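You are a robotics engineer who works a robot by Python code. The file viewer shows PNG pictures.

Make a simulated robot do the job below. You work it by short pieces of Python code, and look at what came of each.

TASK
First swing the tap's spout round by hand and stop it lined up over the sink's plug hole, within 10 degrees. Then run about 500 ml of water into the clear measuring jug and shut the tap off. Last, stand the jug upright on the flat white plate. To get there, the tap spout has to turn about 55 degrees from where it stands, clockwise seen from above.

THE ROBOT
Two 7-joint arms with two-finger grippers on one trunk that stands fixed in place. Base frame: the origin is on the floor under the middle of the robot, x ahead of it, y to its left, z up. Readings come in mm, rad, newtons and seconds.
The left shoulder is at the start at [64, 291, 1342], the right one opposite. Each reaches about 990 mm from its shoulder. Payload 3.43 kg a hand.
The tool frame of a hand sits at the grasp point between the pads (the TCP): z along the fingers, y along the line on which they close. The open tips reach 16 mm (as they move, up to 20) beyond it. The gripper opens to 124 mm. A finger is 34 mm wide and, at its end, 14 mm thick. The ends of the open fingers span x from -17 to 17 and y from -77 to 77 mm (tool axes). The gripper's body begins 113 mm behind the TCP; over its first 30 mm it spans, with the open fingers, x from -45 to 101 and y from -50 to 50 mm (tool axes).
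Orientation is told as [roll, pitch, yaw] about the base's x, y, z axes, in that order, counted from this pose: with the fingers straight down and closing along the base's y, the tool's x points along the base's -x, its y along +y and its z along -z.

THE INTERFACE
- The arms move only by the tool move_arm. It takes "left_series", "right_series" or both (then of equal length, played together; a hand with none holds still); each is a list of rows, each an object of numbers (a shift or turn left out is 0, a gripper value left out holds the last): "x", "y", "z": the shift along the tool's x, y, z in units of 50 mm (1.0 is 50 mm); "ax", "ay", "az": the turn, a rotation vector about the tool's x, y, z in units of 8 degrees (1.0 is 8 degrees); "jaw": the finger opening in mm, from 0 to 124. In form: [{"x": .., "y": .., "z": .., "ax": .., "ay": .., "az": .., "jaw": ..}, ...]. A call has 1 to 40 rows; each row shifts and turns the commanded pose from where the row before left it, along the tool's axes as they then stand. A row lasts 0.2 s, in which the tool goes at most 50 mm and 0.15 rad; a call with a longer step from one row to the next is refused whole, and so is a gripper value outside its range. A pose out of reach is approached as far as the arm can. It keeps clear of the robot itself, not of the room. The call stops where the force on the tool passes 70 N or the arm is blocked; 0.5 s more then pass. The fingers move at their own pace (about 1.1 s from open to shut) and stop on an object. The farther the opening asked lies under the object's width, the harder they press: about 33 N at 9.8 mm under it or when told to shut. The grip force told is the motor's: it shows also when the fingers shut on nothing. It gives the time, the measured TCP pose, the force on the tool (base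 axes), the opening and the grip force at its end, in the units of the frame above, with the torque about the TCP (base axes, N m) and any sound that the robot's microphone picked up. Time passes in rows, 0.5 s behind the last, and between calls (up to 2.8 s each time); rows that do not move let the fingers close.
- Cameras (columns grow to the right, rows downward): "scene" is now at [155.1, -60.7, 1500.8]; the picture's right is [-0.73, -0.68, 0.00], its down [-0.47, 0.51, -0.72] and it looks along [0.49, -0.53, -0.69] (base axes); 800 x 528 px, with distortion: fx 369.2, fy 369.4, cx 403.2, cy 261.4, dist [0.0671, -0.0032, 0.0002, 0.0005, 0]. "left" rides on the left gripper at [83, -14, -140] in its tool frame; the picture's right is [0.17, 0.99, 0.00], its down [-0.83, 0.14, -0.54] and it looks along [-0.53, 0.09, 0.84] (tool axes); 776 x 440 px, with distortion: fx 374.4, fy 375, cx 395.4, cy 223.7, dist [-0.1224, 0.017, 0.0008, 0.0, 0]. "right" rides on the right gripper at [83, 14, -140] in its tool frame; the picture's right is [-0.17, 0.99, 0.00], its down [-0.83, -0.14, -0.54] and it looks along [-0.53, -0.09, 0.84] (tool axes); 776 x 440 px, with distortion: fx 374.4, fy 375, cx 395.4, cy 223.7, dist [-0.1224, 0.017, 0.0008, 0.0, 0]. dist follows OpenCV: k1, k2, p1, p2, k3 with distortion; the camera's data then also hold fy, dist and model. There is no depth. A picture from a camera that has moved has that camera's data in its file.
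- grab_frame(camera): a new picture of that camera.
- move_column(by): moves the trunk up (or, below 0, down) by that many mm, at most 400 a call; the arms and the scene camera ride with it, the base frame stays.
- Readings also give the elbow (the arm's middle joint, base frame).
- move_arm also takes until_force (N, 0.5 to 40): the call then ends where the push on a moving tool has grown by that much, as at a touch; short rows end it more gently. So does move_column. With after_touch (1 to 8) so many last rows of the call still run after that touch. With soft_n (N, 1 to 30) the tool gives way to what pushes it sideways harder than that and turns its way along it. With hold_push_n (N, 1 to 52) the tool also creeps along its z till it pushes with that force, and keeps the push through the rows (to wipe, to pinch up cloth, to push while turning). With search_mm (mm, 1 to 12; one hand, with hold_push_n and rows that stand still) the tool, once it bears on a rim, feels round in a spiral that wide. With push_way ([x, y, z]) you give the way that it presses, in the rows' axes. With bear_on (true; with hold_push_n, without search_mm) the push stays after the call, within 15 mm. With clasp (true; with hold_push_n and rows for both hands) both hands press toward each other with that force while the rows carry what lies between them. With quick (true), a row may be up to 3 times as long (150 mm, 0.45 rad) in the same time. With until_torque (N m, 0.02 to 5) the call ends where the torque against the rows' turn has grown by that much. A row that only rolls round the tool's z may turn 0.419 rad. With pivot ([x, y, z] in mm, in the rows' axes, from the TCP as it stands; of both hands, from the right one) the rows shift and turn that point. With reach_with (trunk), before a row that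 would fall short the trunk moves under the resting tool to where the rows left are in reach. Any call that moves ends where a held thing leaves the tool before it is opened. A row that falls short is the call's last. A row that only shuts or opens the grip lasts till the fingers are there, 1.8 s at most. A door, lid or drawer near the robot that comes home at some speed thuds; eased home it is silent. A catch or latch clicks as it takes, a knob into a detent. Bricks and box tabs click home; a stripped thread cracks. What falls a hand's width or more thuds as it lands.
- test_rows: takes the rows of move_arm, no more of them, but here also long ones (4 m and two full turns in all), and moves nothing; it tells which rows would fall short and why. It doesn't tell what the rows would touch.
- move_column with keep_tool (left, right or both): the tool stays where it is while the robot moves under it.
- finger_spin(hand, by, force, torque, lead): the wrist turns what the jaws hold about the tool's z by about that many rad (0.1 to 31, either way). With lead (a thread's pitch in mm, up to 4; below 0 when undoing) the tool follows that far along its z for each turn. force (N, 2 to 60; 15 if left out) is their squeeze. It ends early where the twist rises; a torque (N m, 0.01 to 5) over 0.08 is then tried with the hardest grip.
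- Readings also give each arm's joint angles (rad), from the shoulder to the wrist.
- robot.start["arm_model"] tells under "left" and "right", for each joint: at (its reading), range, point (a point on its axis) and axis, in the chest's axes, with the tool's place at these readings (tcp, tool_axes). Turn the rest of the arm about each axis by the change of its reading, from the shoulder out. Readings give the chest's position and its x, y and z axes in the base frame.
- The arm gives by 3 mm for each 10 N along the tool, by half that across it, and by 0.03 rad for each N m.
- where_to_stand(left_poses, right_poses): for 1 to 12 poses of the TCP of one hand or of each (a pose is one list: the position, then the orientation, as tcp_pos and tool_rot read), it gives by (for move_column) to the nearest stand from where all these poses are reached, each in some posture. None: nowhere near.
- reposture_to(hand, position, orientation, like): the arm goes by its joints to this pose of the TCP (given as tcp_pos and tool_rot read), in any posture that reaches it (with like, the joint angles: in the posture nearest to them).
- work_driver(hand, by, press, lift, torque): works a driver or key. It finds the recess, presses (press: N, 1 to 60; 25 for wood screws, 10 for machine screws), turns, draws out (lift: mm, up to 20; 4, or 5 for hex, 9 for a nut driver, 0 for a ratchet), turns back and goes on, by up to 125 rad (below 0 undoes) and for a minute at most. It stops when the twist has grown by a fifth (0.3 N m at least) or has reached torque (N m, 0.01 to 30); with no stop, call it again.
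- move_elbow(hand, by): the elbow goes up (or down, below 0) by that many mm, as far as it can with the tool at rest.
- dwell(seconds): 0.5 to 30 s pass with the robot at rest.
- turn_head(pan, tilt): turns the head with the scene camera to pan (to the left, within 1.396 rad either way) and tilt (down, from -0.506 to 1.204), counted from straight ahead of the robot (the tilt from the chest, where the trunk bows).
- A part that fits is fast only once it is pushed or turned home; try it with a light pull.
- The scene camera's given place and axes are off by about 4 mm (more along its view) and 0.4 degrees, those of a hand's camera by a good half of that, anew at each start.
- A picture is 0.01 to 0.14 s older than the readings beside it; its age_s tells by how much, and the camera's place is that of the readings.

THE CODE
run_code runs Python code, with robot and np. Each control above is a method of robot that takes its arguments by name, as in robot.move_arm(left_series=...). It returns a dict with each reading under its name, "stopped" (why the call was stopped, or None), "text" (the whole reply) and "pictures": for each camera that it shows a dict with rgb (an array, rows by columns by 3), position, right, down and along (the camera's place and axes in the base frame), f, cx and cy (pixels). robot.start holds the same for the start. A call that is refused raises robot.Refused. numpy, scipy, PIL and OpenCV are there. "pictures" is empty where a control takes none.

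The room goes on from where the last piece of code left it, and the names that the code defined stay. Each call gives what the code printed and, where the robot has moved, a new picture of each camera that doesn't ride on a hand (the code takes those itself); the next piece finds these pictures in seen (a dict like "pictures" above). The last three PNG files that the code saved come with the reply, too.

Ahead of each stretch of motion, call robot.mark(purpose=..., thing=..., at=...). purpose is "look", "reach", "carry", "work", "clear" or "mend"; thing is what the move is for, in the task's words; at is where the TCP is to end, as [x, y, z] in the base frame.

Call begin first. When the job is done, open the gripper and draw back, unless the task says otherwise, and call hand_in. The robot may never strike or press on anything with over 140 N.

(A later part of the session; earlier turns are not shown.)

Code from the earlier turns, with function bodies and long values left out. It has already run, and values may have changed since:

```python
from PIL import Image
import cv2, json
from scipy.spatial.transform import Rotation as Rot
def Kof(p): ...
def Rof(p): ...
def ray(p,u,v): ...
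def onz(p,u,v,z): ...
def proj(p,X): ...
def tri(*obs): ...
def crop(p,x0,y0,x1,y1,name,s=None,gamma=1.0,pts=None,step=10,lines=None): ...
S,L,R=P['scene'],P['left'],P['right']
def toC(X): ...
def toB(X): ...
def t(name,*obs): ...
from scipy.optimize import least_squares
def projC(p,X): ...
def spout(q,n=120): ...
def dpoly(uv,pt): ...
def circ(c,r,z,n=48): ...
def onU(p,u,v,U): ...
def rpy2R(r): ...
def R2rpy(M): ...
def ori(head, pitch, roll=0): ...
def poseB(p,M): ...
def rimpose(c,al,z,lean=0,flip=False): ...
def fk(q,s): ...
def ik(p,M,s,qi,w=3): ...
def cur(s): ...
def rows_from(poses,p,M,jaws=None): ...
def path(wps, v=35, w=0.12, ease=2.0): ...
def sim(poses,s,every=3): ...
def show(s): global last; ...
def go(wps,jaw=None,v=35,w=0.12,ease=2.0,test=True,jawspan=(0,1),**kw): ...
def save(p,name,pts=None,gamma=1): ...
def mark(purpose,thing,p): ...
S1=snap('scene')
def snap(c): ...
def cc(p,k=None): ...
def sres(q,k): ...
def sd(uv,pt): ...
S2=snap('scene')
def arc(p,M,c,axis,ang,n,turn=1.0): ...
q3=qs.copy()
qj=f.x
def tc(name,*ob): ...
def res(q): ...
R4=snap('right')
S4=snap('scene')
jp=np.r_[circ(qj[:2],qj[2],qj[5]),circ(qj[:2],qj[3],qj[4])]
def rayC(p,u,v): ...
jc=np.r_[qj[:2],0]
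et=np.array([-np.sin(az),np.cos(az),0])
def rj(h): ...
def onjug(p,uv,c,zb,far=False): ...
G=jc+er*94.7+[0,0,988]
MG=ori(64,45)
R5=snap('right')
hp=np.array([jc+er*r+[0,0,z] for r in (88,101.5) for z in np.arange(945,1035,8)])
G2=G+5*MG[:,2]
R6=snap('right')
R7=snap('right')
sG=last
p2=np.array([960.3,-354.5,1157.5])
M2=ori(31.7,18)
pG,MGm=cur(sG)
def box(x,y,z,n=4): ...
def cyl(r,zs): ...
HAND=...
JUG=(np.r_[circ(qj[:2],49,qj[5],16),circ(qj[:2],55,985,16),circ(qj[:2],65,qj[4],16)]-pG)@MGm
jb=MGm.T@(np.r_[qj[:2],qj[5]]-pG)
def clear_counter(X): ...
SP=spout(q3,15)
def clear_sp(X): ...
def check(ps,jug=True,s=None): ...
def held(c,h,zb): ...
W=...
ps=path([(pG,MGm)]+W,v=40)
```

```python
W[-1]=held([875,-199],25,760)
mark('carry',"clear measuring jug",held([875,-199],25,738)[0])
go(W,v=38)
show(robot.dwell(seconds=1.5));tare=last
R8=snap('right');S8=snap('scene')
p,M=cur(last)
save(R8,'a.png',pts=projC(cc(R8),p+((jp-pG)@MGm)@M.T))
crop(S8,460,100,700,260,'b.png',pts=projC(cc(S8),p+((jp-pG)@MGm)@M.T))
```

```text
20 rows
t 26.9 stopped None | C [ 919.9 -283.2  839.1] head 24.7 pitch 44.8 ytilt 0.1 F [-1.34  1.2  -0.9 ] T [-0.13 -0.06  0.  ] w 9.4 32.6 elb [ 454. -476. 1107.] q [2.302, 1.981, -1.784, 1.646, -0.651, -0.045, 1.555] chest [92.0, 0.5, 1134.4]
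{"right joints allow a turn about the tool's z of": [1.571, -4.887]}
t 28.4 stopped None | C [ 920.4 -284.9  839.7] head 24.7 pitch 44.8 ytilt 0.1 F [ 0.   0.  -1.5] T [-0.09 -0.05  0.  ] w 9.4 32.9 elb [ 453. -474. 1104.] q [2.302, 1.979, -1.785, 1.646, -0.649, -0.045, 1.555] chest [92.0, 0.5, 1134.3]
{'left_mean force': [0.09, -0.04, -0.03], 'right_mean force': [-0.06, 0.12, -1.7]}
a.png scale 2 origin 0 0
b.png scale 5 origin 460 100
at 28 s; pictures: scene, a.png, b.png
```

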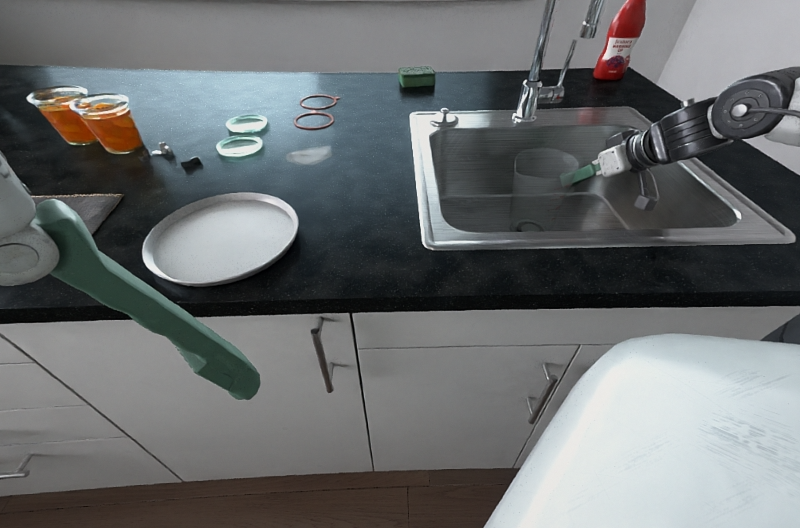

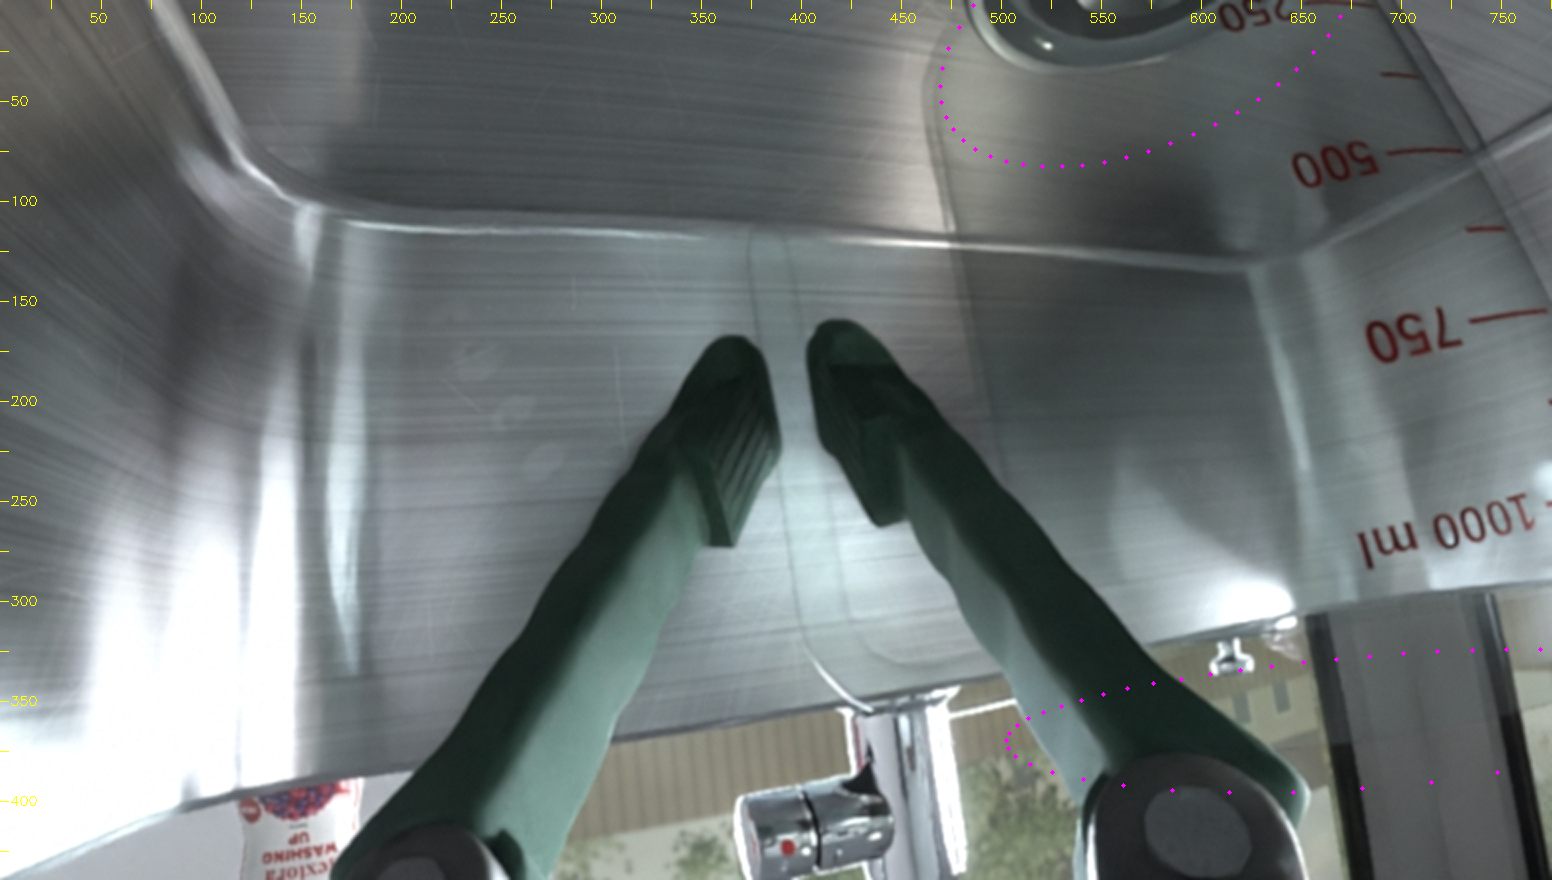

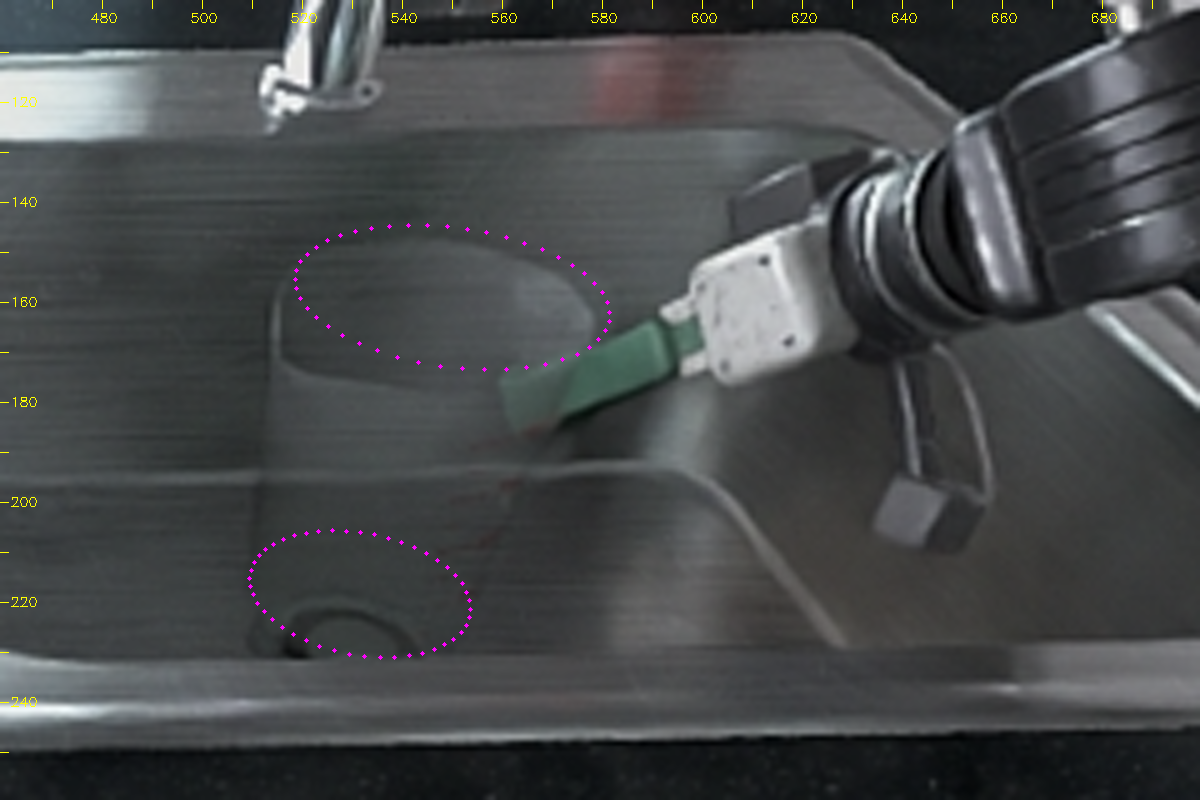

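```python
crop(R7,590,0,776,310,'a.png',s=4,gamma=.8)
crop(R8,590,0,776,310,'b.png',s=4,gamma=.7)
im=np.concatenate([R7['rgb'][90:390,320:540],R8['rgb'][90:390,320:540]],1);im=(255*(im/255.)**.7).astype(np.uint8)
Image.fromarray(cv2.resize(im,None,fx=3.5,fy=3.5,interpolation=cv2.INTER_CUBIC)).save('c.png')
```

```text
a.png scale 4 origin 590 0
b.png scale 4 origin 590 0
at 28 s; pictures: a.png, b.png, c.png
```

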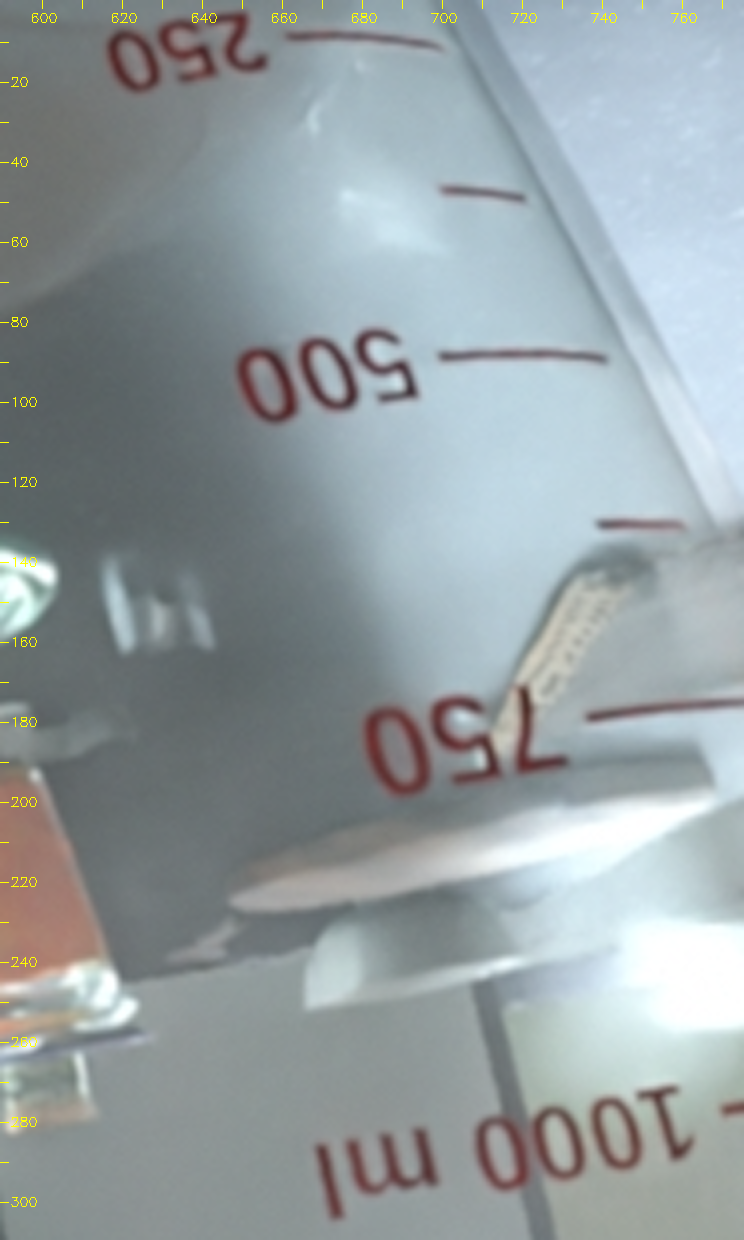

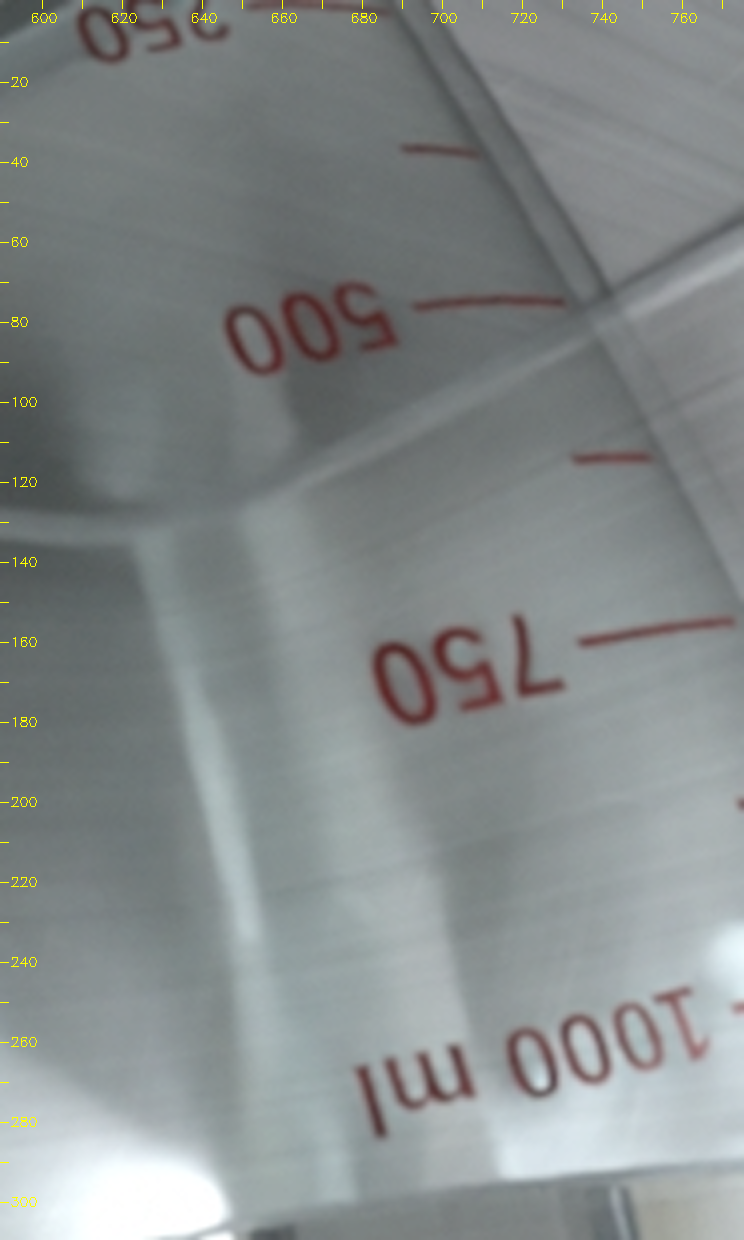

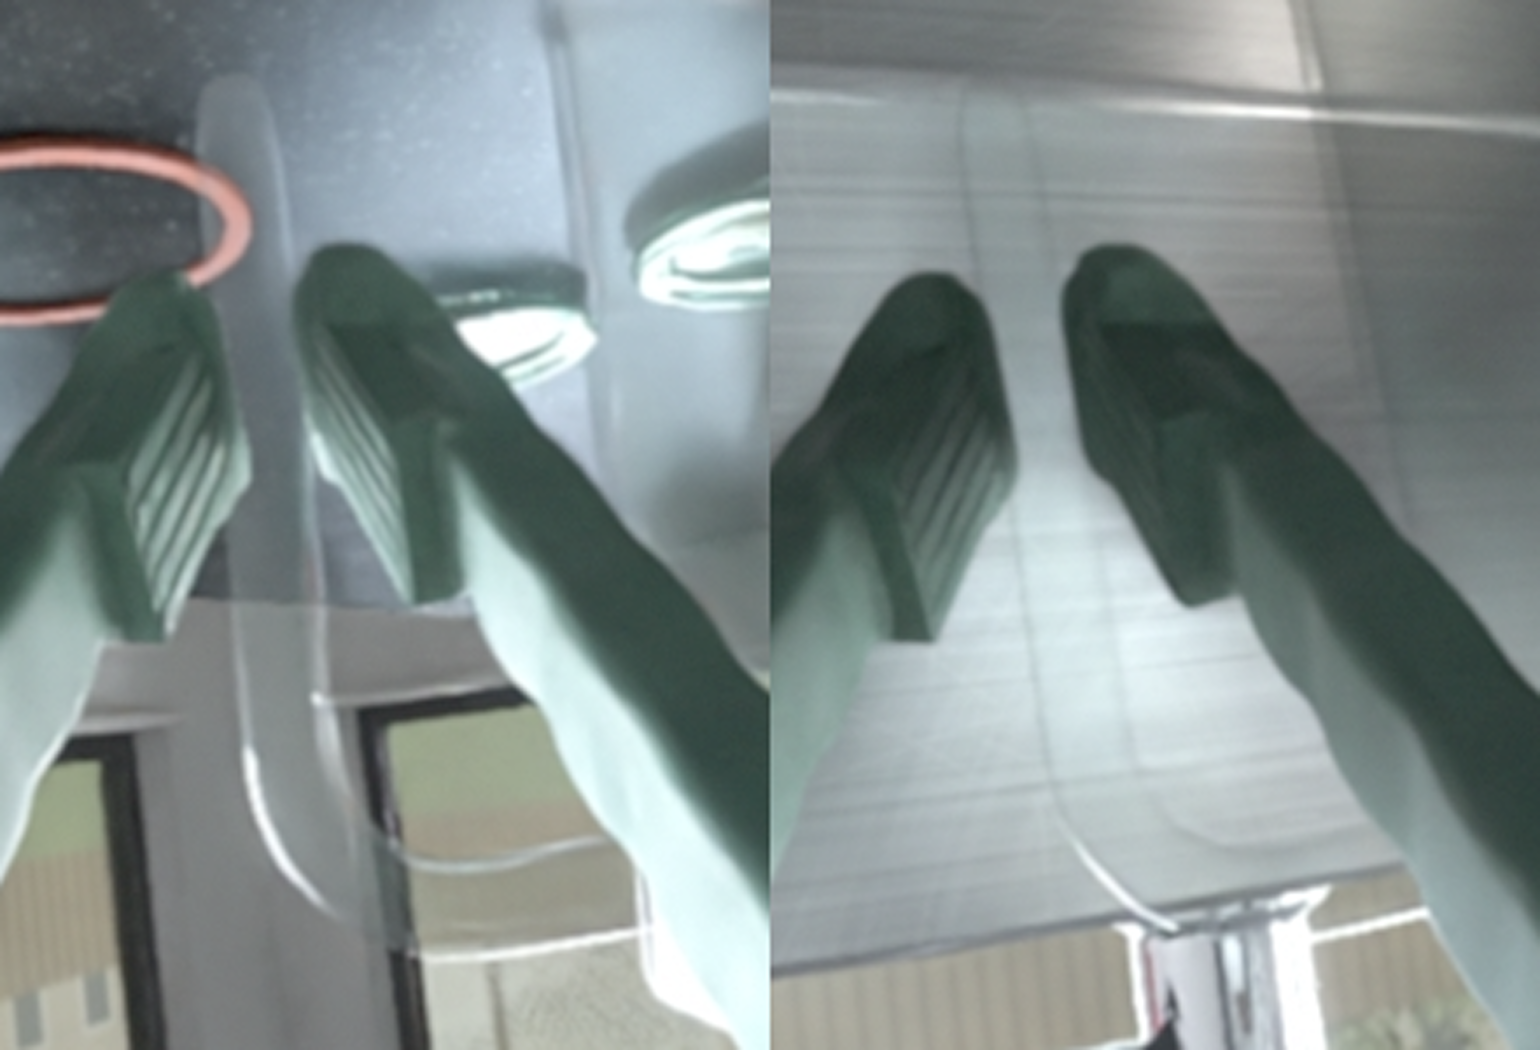

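```python
def jugpt(p,uv,c,zb):
    a,h=onjug(p,uv,c,zb);return np.array([c[0]+rj(h)*np.cos(np.radians(a)),c[1]+rj(h)*np.sin(np.radians(a)),zb+h])
def planept(p,uv):
    o,d=rayC(p,*uv);return o+d*((jc-o)@et)/(d@et)
m7=[(661,8.8),(699.5,46.8),(699,88.8),(738.5,130.5),(736,179),(688.5,187),(655.5,95.5),(714.5,288),(671.5,294.5),(622.5,15)]
m8=[(652,0.7),(689.5,36.5),(692.5,76.5),(732.3,114.2),(734,160.3),(690,170.3),(652.5,84.3),(722,265),(682.5,274.5),(615,8.3)]
X7=np.array([jugpt(R7,uv,jc,qj[5]) for uv in m7]+[planept(R7,(386,111.5)),planept(R7,(392,312))]);m8+=[(384.5,111.5),(400.5,316)]
XT=(X7-pG)@MGm   # jug points in tool axes when level
def fitgrip(pic,p,M,XT,uvs):
    def res(x):
        Y=p+(Rot.from_rotvec(x[:3]).apply(XT)+x[3:])@M.T
        return np.r_[(projC(cc(pic),Y)-np.array(uvs)).ravel(),.3*x[3:]]
    f=least_squares(res,np.zeros(6));print('rot tool',np.degrees(f.x[:3]),'C',np.degrees(M@f.x[:3]),'shift',f.x[3:],'res',np.abs(f.fun).max());return f.x
p,M=cur(last);xg=fitgrip(R8,p,M,XT,m8)
Q=Rot.from_rotvec(xg[:3]).as_matrix();upT=MGm.T@[0,0,1]
print('jug up',M@Q@upT,'base centre',p+M@(Q@jb+xg[3:]))
tc('reddot',(S1,509.6,178.5),(R,155.5,268.3),(S4,557.3,97.3),(R8,394,423.5))
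```

```text
rot tool [ 3.412 -0.494 -1.389] C [-2.876 -1.86  -1.444] shift [0.55  2.483 0.087] res 3.398728334880616
jug up [-0.031  0.052  0.998] base centre [ 881.261 -200.696  756.748]
reddot C [1052.7 -256.4  962.5] B [ 563.1 -925.7  962.5] [0.2, 0.6, 0.5, 0.2]
at 28 s; pictures: none, as the robot has not moved
```

```python
p,M=cur(last);u=M@Q@upT;ax=np.cross(u,[0,0,1]);Ml=Rot.from_rotvec(ax).as_matrix()@M;bT=Q@jb+xg[3:]
a=np.array([877,-199,750])-Ml@bT
ps=path([(p,M),(a,Ml)],v=5,w=.04,ease=0)+[(a-[0,0,3*i],Ml) for i in range(1,10)]
mark('carry',"clear measuring jug",a-[0,0,13])
show(robot.move_arm(right_series=rows_from(ps,p,M),until_force=2.5))
p,M=cur(last);print('base',p+M@bT)
R9=snap('right');S9=snap('scene')
jw=p+((((jp-pG)@MGm)@Q.T)+xg[3:])@M.T
save(R9,'a.png',pts=projC(cc(R9),jw))
crop(S9,460,100,700,260,'b.png',pts=projC(cc(S9),jw))
```

```text
t 30.6 stopped stopped in row 9 (right hand): the force on the tool changed by as much as was asked; the commanded pose now lies on the row's line, as far along as the tool got | C [ 918.7 -286.4  815.8] head 28.3 pitch 44.9 ytilt 3.3 F [-0.21  0.21 -0.3 ] T [-0.08 -0.08 -0.05] w 9.4 33.0 elb [ 456. -475. 1102.] q [2.304, 1.972, -1.864, 1.599, -0.576, 0.026, 1.567] chest [91.8, 0.7, 1134.3]
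{"right joints allow a turn about the tool's z of": [1.571, -5.061], 'stopped in row 9 (right hand)': "the force on the tool changed by as much as was asked; the commanded pose now lies on the row's line, as far along as the tool got"}
base [ 876.788 -198.423  738.245]
a.png scale 2 origin 0 0
b.png scale 5 origin 460 100
at 31 s; pictures: scene, a.png, b.png
```

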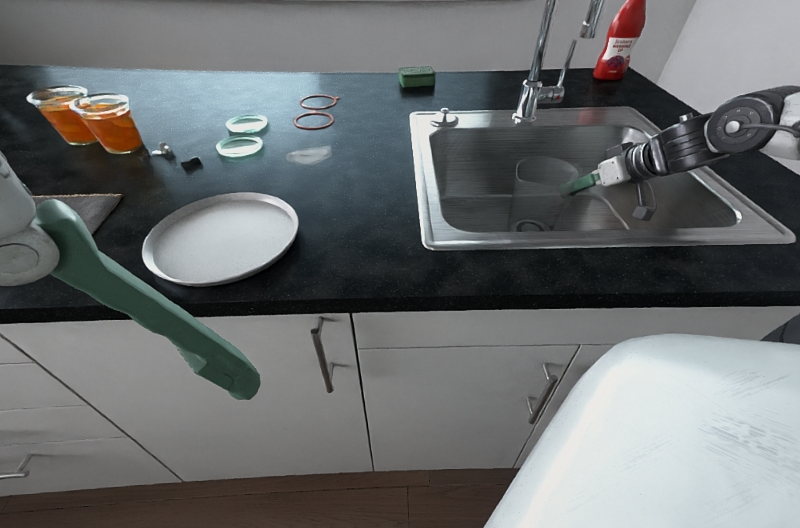

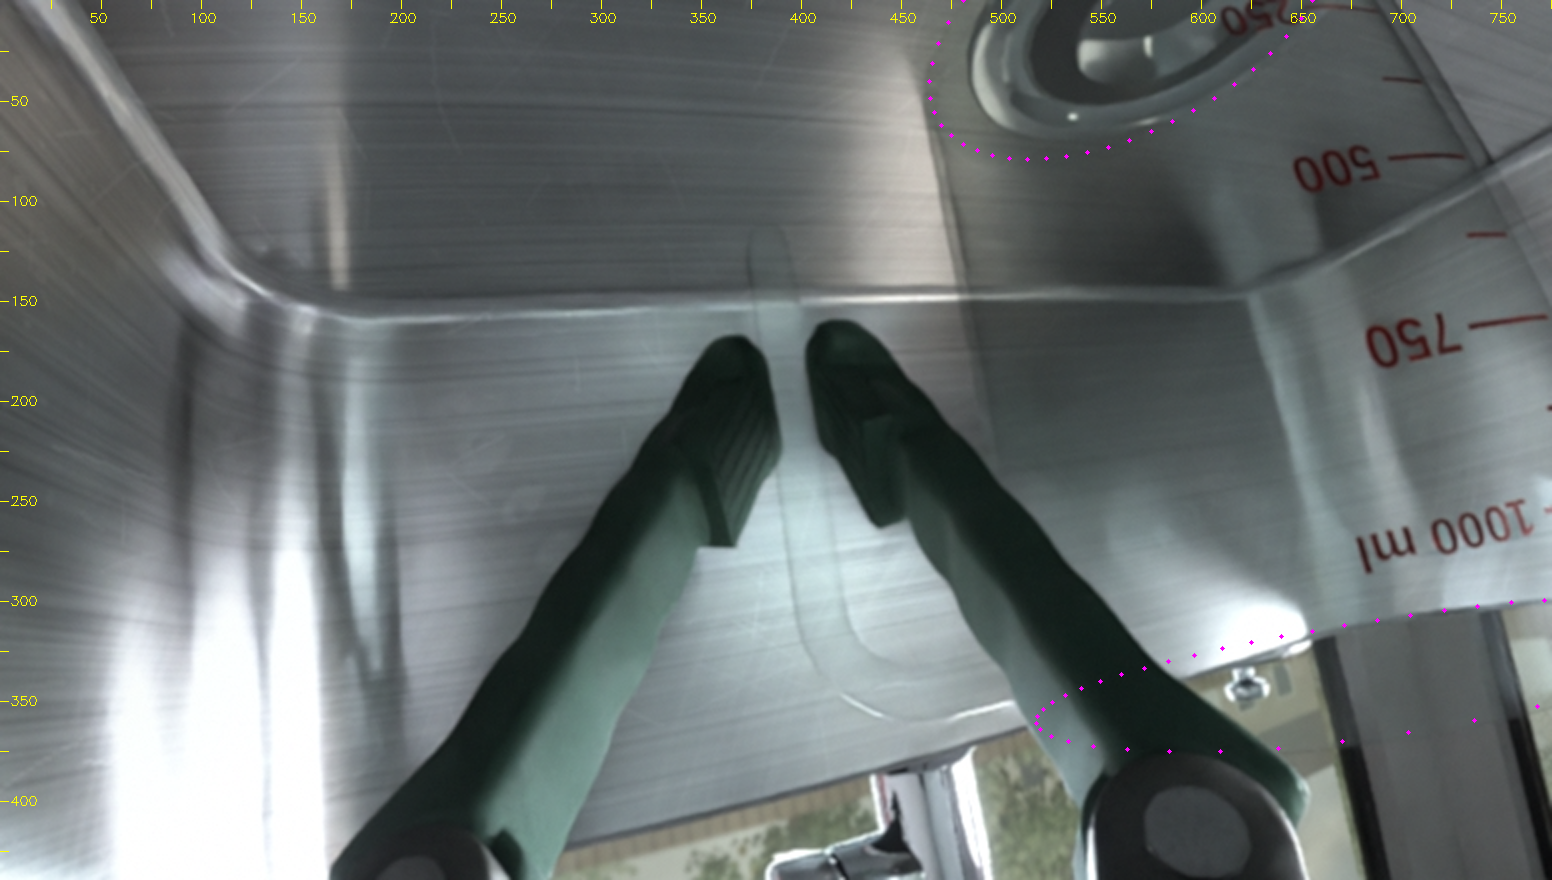

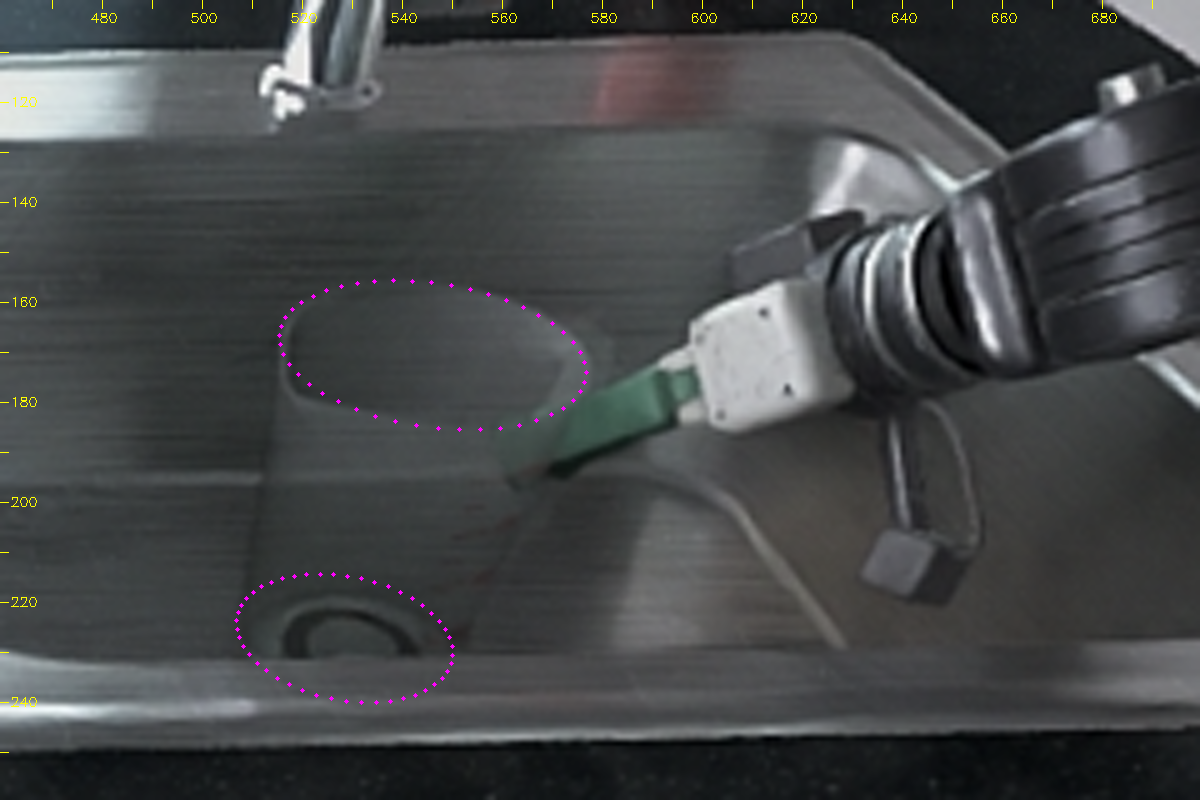

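```python
pS,MS=cur(last);js=np.array([876.8,-198.6,738.2])
LEVtip=np.array([1070.4,-264,1067.3]);HUB=np.array([1070.5,-257,963])
ML=ori(18,30);pL=np.array([1070.5,-263.3,1050])-4*ML[:,2]
p,M=pS,MS
W=[(p-52*M[:,2],ori(28,50)),([878,-325,925],ori(25,50)),([935,-315,1040],ori(20,36)),(pL-55*ML[:,2],ML)]
ps=path([(p,M)]+W,v=38);check(ps+[(pL,ML)],jug=False);print(robot.test_rows(right_series=rows_from(ps+[(pL,ML)]+arc(pL,ML,HUB,[1,0,0],25,5),p,M))['text'])
```

```text
0 [ 910. -290.  823.] counter wrist 36 | spout body 161 | err 0.0 [ 2.3  2.  -1.8  1.6 -0.6  0.   1.6]
1 [ 891. -299.  841.] counter cam 32 | spout body 155 | err 0.0 [ 2.2  2.  -1.7  1.7 -0.7  0.   1.5]
2 [ 882. -312.  873.] counter cam 26 | spout body 144 | err 0.0 [ 2.2  2.  -1.6  1.7 -0.9  0.   1.5]
3 [ 879. -323.  907.] counter cam 32 | spout body 132 | err 0.0 [ 2.2  2.1 -1.5  1.7 -1.   0.   1.5]
4 [ 880. -325.  942.] counter cam 55 | spout body 116 | err 0.0 [ 2.2  2.1 -1.4  1.7 -1.   0.   1.6]
5 [ 891. -323.  976.] counter cam 77 | spout body 103 | err 0.0 [ 2.2  2.1 -1.3  1.7 -1.   0.   1.6]
6 [ 908. -320. 1007.] counter cam 98 | spout body 95 | err 0.0 [ 2.2  2.  -1.2  1.7 -1.   0.   1.6]
7 [ 930. -316. 1035.] counter cam 117 | spout fing 81 | err 0.0 [ 2.2  2.  -1.2  1.6 -1.  -0.   1.6]
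8 [ 957. -308. 1056.] counter cam 133 | spout fing 69 | err 0.0 [ 2.2  2.  -1.2  1.6 -1.  -0.1  1.6]
9 [ 987. -295. 1070.] counter fing 139 | spout fing 64 | err 0.0 [ 2.2  1.9 -1.2  1.5 -1.  -0.1  1.6]
10 [1011. -284. 1077.] counter fing 144 | spout fing 54 | err 0.0 [ 2.2  1.8 -1.2  1.4 -0.9 -0.1  1.6]
11 [1022. -279. 1079.] counter fing 146 | spout fing 43 | err 0.0 [ 2.2  1.8 -1.1  1.4 -0.9 -0.1  1.6]
12 [1067. -264. 1052.] counter fing 118 | spout fing 20 | err 0.0 [ 2.2  1.7 -1.2  1.3 -0.8 -0.1  1.5]
every row is in reach
at 31 s; pictures: scene
```

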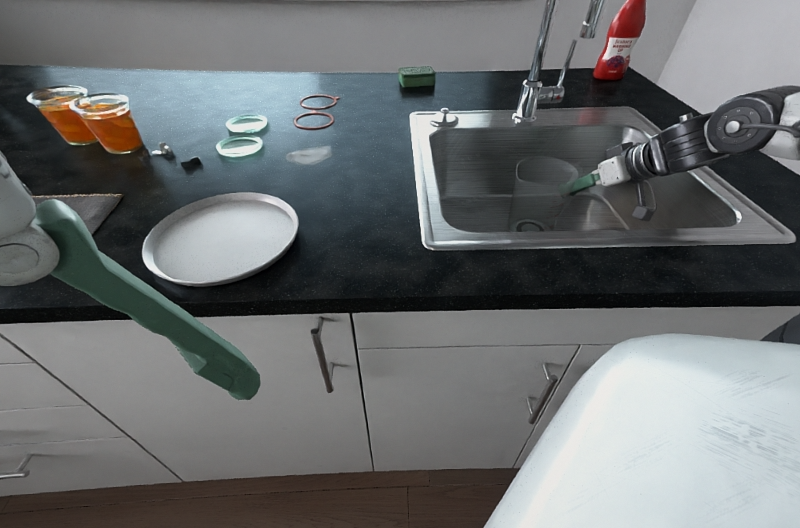

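```python
mark('clear',"clear measuring jug",pS-66*MS[:,2])
show(robot.move_arm(right_series=[{'jaw':28}]))
R10=snap('right');s10=last
p,M=cur(last)
W=[(p-66*M[:,2],ori(28,52)),([874,-326,930],ori(26,51)),([935,-315,1040],ori(20,36)),(pL-55*ML[:,2],ML)]
mark('reach',"tap's lever",pL)
go(W,v=32)
R11=snap('right');S11=snap('scene')
jw=jp-np.r_[qj[:2],qj[5]]+js
save(R10,'a.png',pts=projC(cc(R10),jw))
save(R11,'b.png',pts=projC(cc(R11),np.linspace([1070.5,-260,980],LEVtip,8)))
crop(S11,480,130,620,250,'c.png',gamma=.7,pts=projC(cc(S11),jw))
```

```text
t 32.2 stopped None | C [ 918.6 -287.   815.8] head 28.3 pitch 44.9 ytilt 3.3 F [0.14 0.14 0.2 ] T [0.02 0.04 0.01] w 28.0 0.0 elb [ 456. -475. 1102.] q [2.304, 1.972, -1.862, 1.597, -0.576, 0.028, 1.566] chest [91.9, 0.5, 1134.4]
{'left_mean force': [-0.14, 0.04, -0.2], 'right_mean force': [0.08, 0.04, -0.12], "right joints allow a turn about the tool's z of": [1.571, -5.061]}
14 rows
t 35.5 stopped None | C [1023.5 -279.  1078.6] head 17.8 pitch 30.0 ytilt 0.1 F [-0.    0.42  1.4 ] T [-0.02  0.02 -0.01] w 28.0 0.0 elb [ 511. -441. 1138.] q [2.178, 1.799, -1.133, 1.41, -0.92, -0.11, 1.574] chest [91.7, -0.1, 1133.5]
{"right joints allow a turn about the tool's z of": [1.396, -6.283]}
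a.png scale 2 origin 0 0
b.png scale 2 origin 0 0
c.png scale 9 origin 480 130
at 35 s; pictures: scene, a.png, b.png, c.png
```

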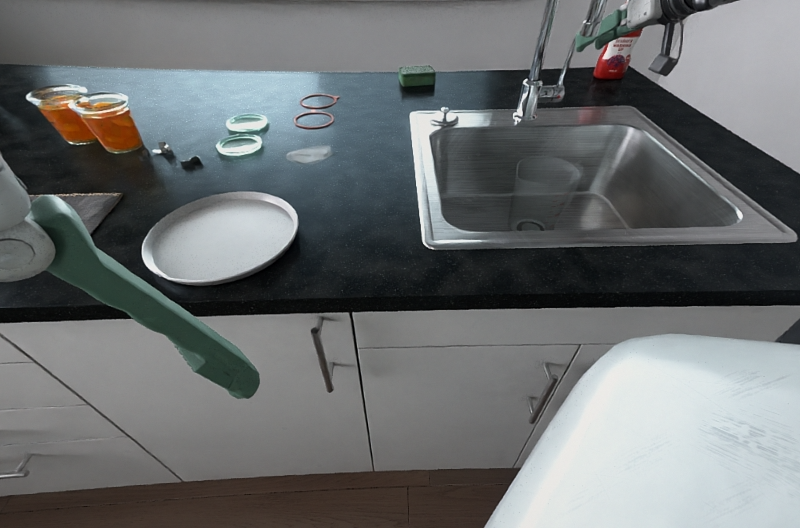

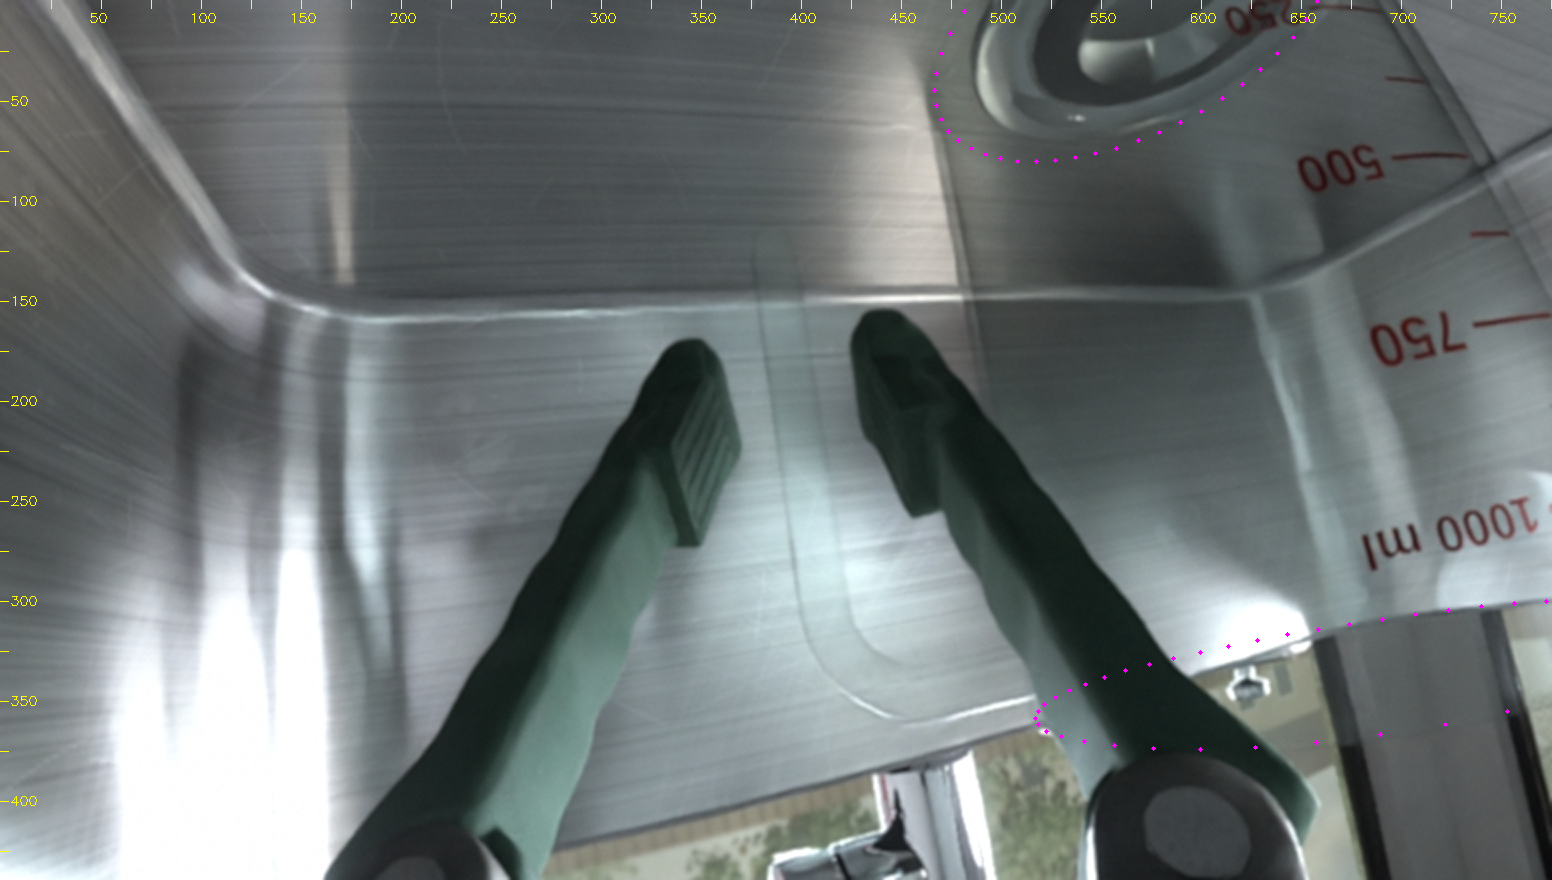

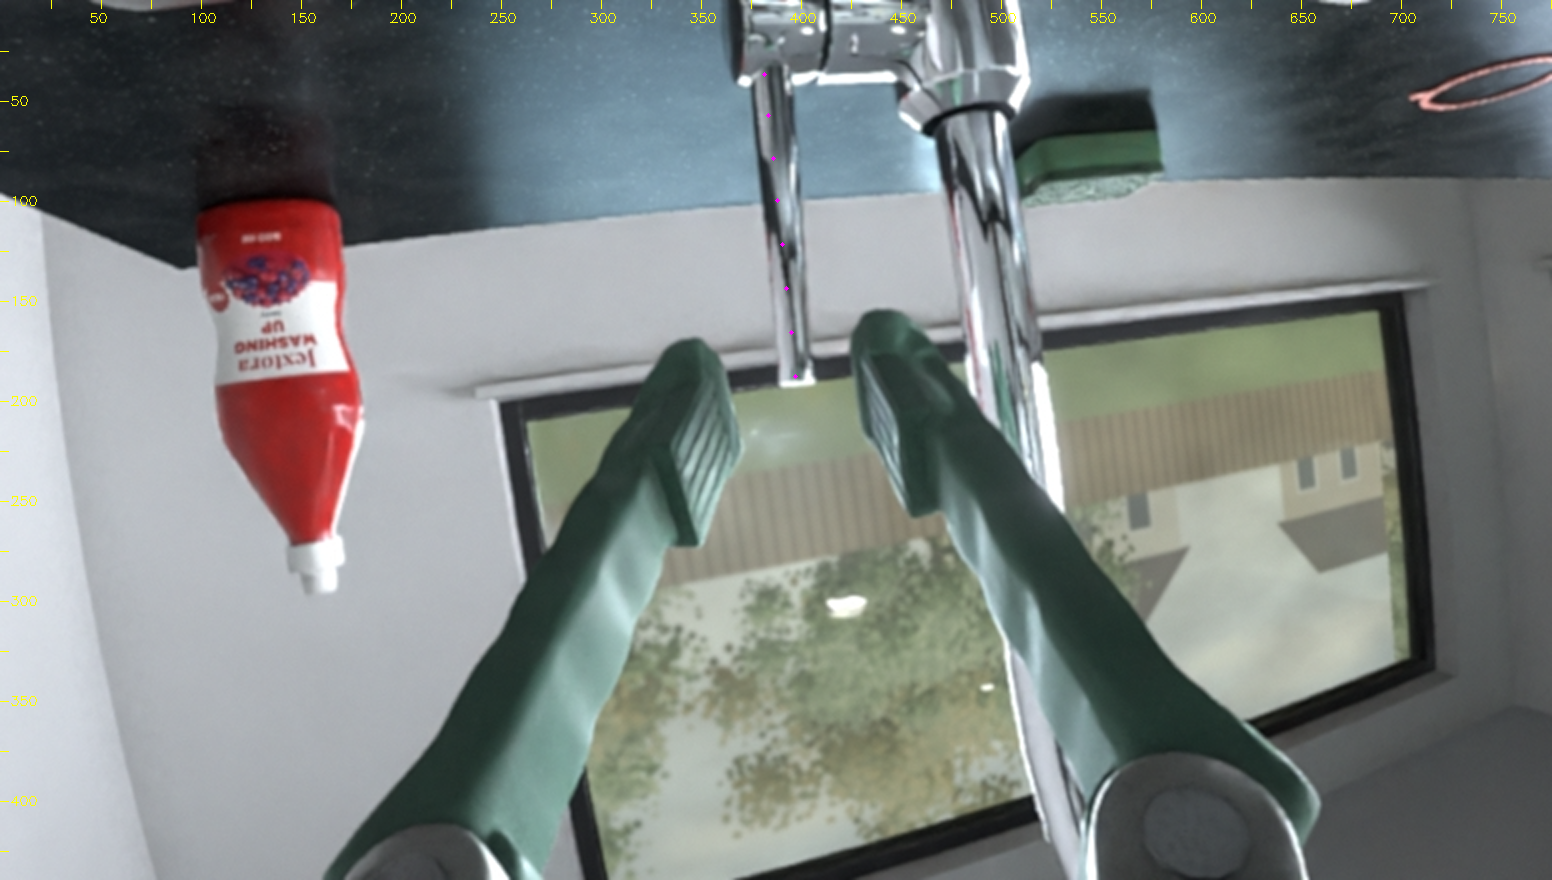

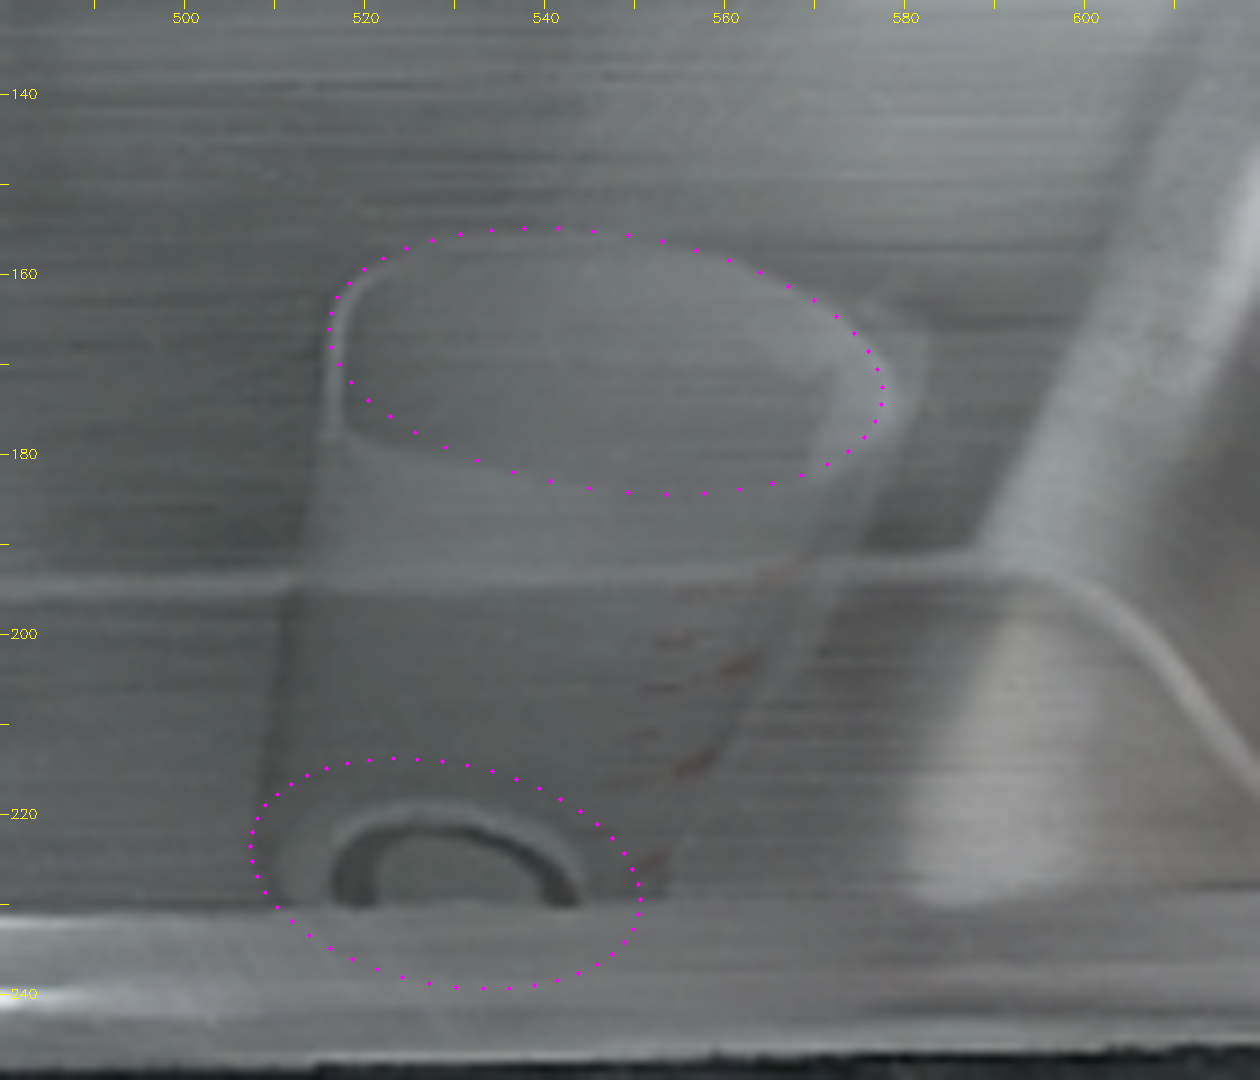

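```python
pL=np.array([1070.5,-262.8,1051])-7*ML[:,2]
mark('reach',"tap's lever",pL)
go([(pL,ML)],v=18,jaw=20)
show(robot.move_arm(right_series=[{'jaw':4}]))
sL=last;R12=snap('right');Sb=[snap('scene') for i in range(4)]
print(np.std(Sb[0]['rgb'][150:230,500:580].astype(float)-Sb[1]['rgb'][150:230,500:580]))
save(R12,'a.png',pts=projC(cc(R12),np.linspace([1070.5,-260,980],LEVtip,8)))
```

```text
5 rows
t 36.8 stopped None | C [1063.7 -264.8 1053.7] head 18.6 pitch 30.1 ytilt 0.2 F [ 0.78 -0.35 -0.7 ] T [ 0.01 -0.03  0.  ] w 20.1 0.0 elb [ 543. -415. 1132.] q [2.135, 1.705, -1.169, 1.269, -0.831, -0.077, 1.522] chest [91.6, -0.1, 1133.5]
{"right joints allow a turn about the tool's z of": [1.396, -6.283]}
t 37.6 stopped None | C [1062.9 -266.2 1053.1] head 18.2 pitch 30.1 ytilt 0.1 F [ 0.21 -3.04  0.4 ] T [ 0.01 -0.01 -0.05] w 11.4 21.3 elb [ 538. -416. 1136.] q [2.133, 1.709, -1.171, 1.272, -0.829, -0.079, 1.525] chest [91.4, -0.4, 1133.5]
{'left_mean force': [-0.02, 0.01, -0.08], 'right_mean force': [-0.53, -1.05, -0.09], "right joints allow a turn about the tool's z of": [1.396, -6.283]}
1.7285694241863039
a.png scale 2 origin 0 0
at 38 s; pictures: scene, a.png
```

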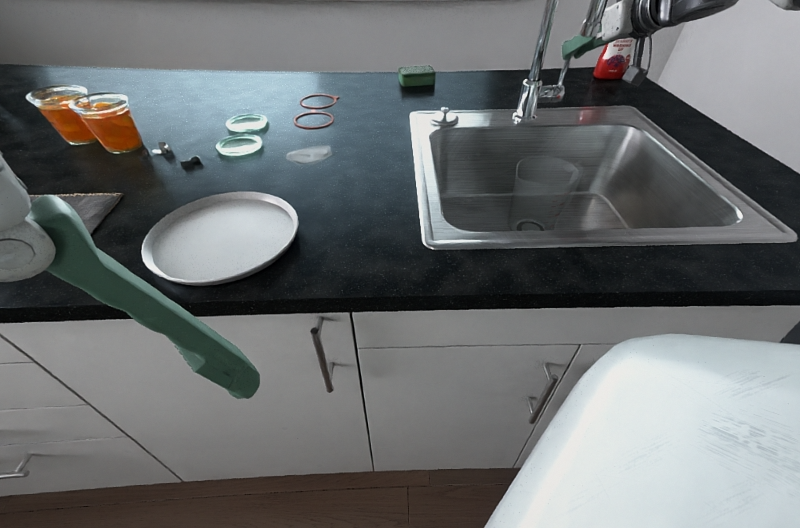

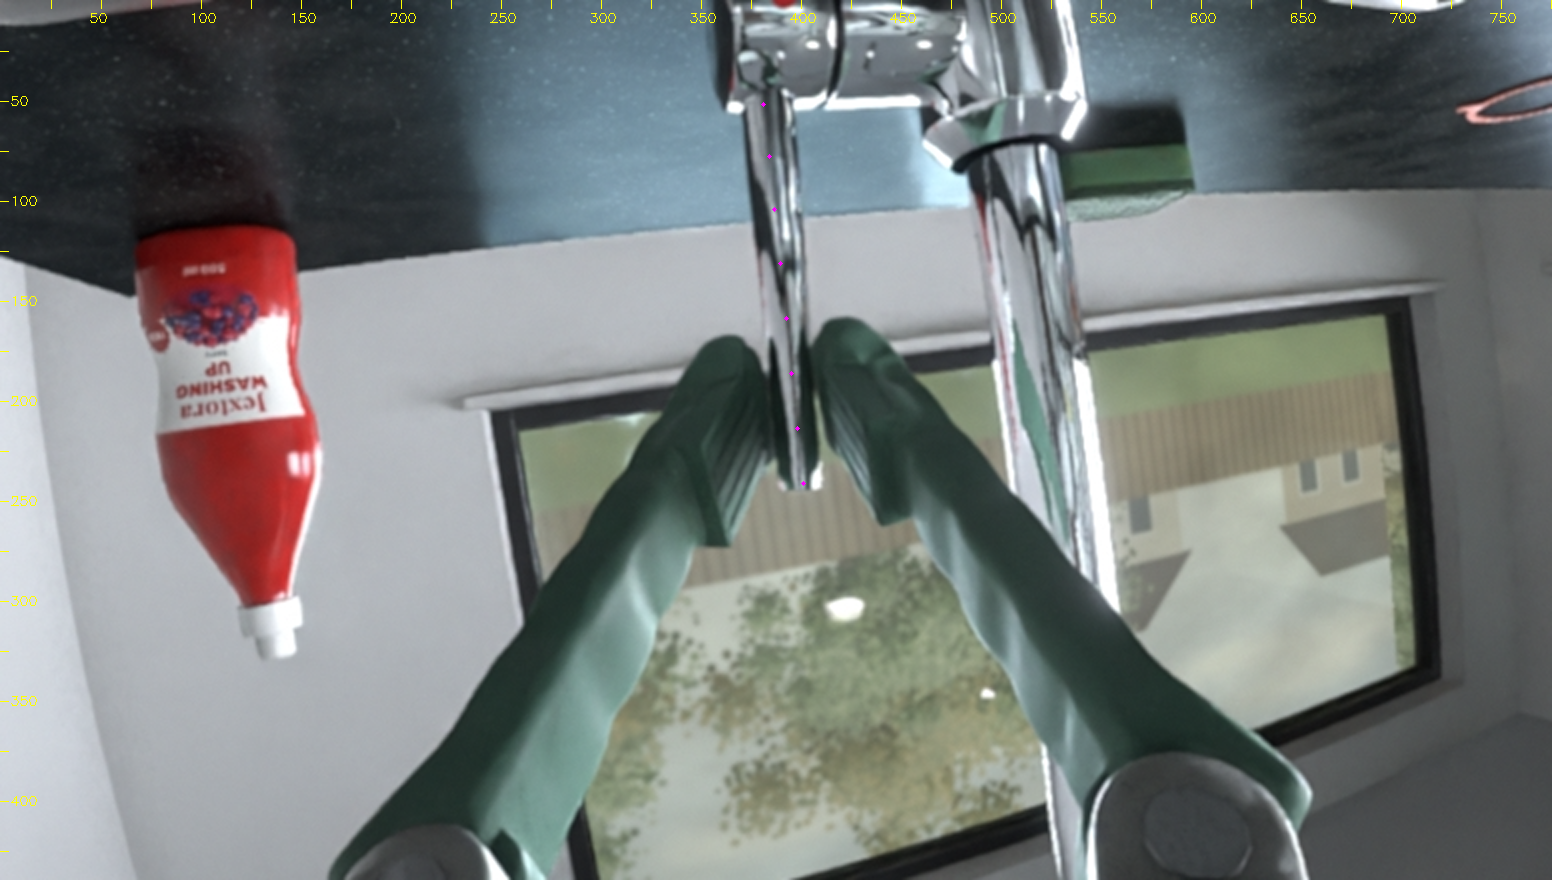

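```python
pL0,ML0=cur(sL)
def lever(ang):
    Qx=Rot.from_euler('x',ang,degrees=True).as_matrix();return HUB+Qx@(pL0-HUB),Qx@ML0
def levang(s):
    a=cur(s)[0]-HUB;b=pL0-HUB;return np.degrees(np.arctan2(-a[1],a[2])-np.arctan2(-b[1],b[2]))
mark('work',"tap's lever",lever(6)[0])
go([lever(6)],v=3,ease=0,until_force=13)
print('angle',levang(last));print(last['text'][-300:])
LOG=[]
Sw=snap('scene');Rw=snap('right');LOG.append((last['clock'],Sw))
save(Rw,'a.png');crop(Sw,470,0,700,250,'b.png',gamma=.7)
```

```text
4 rows
t 38.7 stopped None | C [1062.1 -267.9 1052.3] head 21.7 pitch 27.9 ytilt 5.3 F [-0.14  9.62 -0.1 ] T [-0.06 -0.06  0.02] w 11.4 20.8 elb [ 532. -426. 1136.] q [2.136, 1.733, -1.218, 1.262, -0.754, 0.016, 1.59] chest [93.5, 0.8, 1133.1]
{"right joints allow a turn about the tool's z of": [1.396, -6.283]}
angle 1.0824378760568565
_elbow: [75.5, -677.5, 1135.6]
right joints allow a turn about the tool's z of: [1.396, -6.283]
trunk travel left (down, up): [-272.0, 318.0]
chest position: [93.5, 0.8, 1133.1]
chest axes: [[0.7983, -0.0003, -0.6022], [-0.0001, 1.0, -0.0007], [0.6022, 0.0006, 0.7983]]
head pan, tilt: [-0.82, 0.764]
a.png scale 2 origin 0 0
b.png scale 4 origin 470 0
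at 39 s; pictures: scene, a.png, b.png
```

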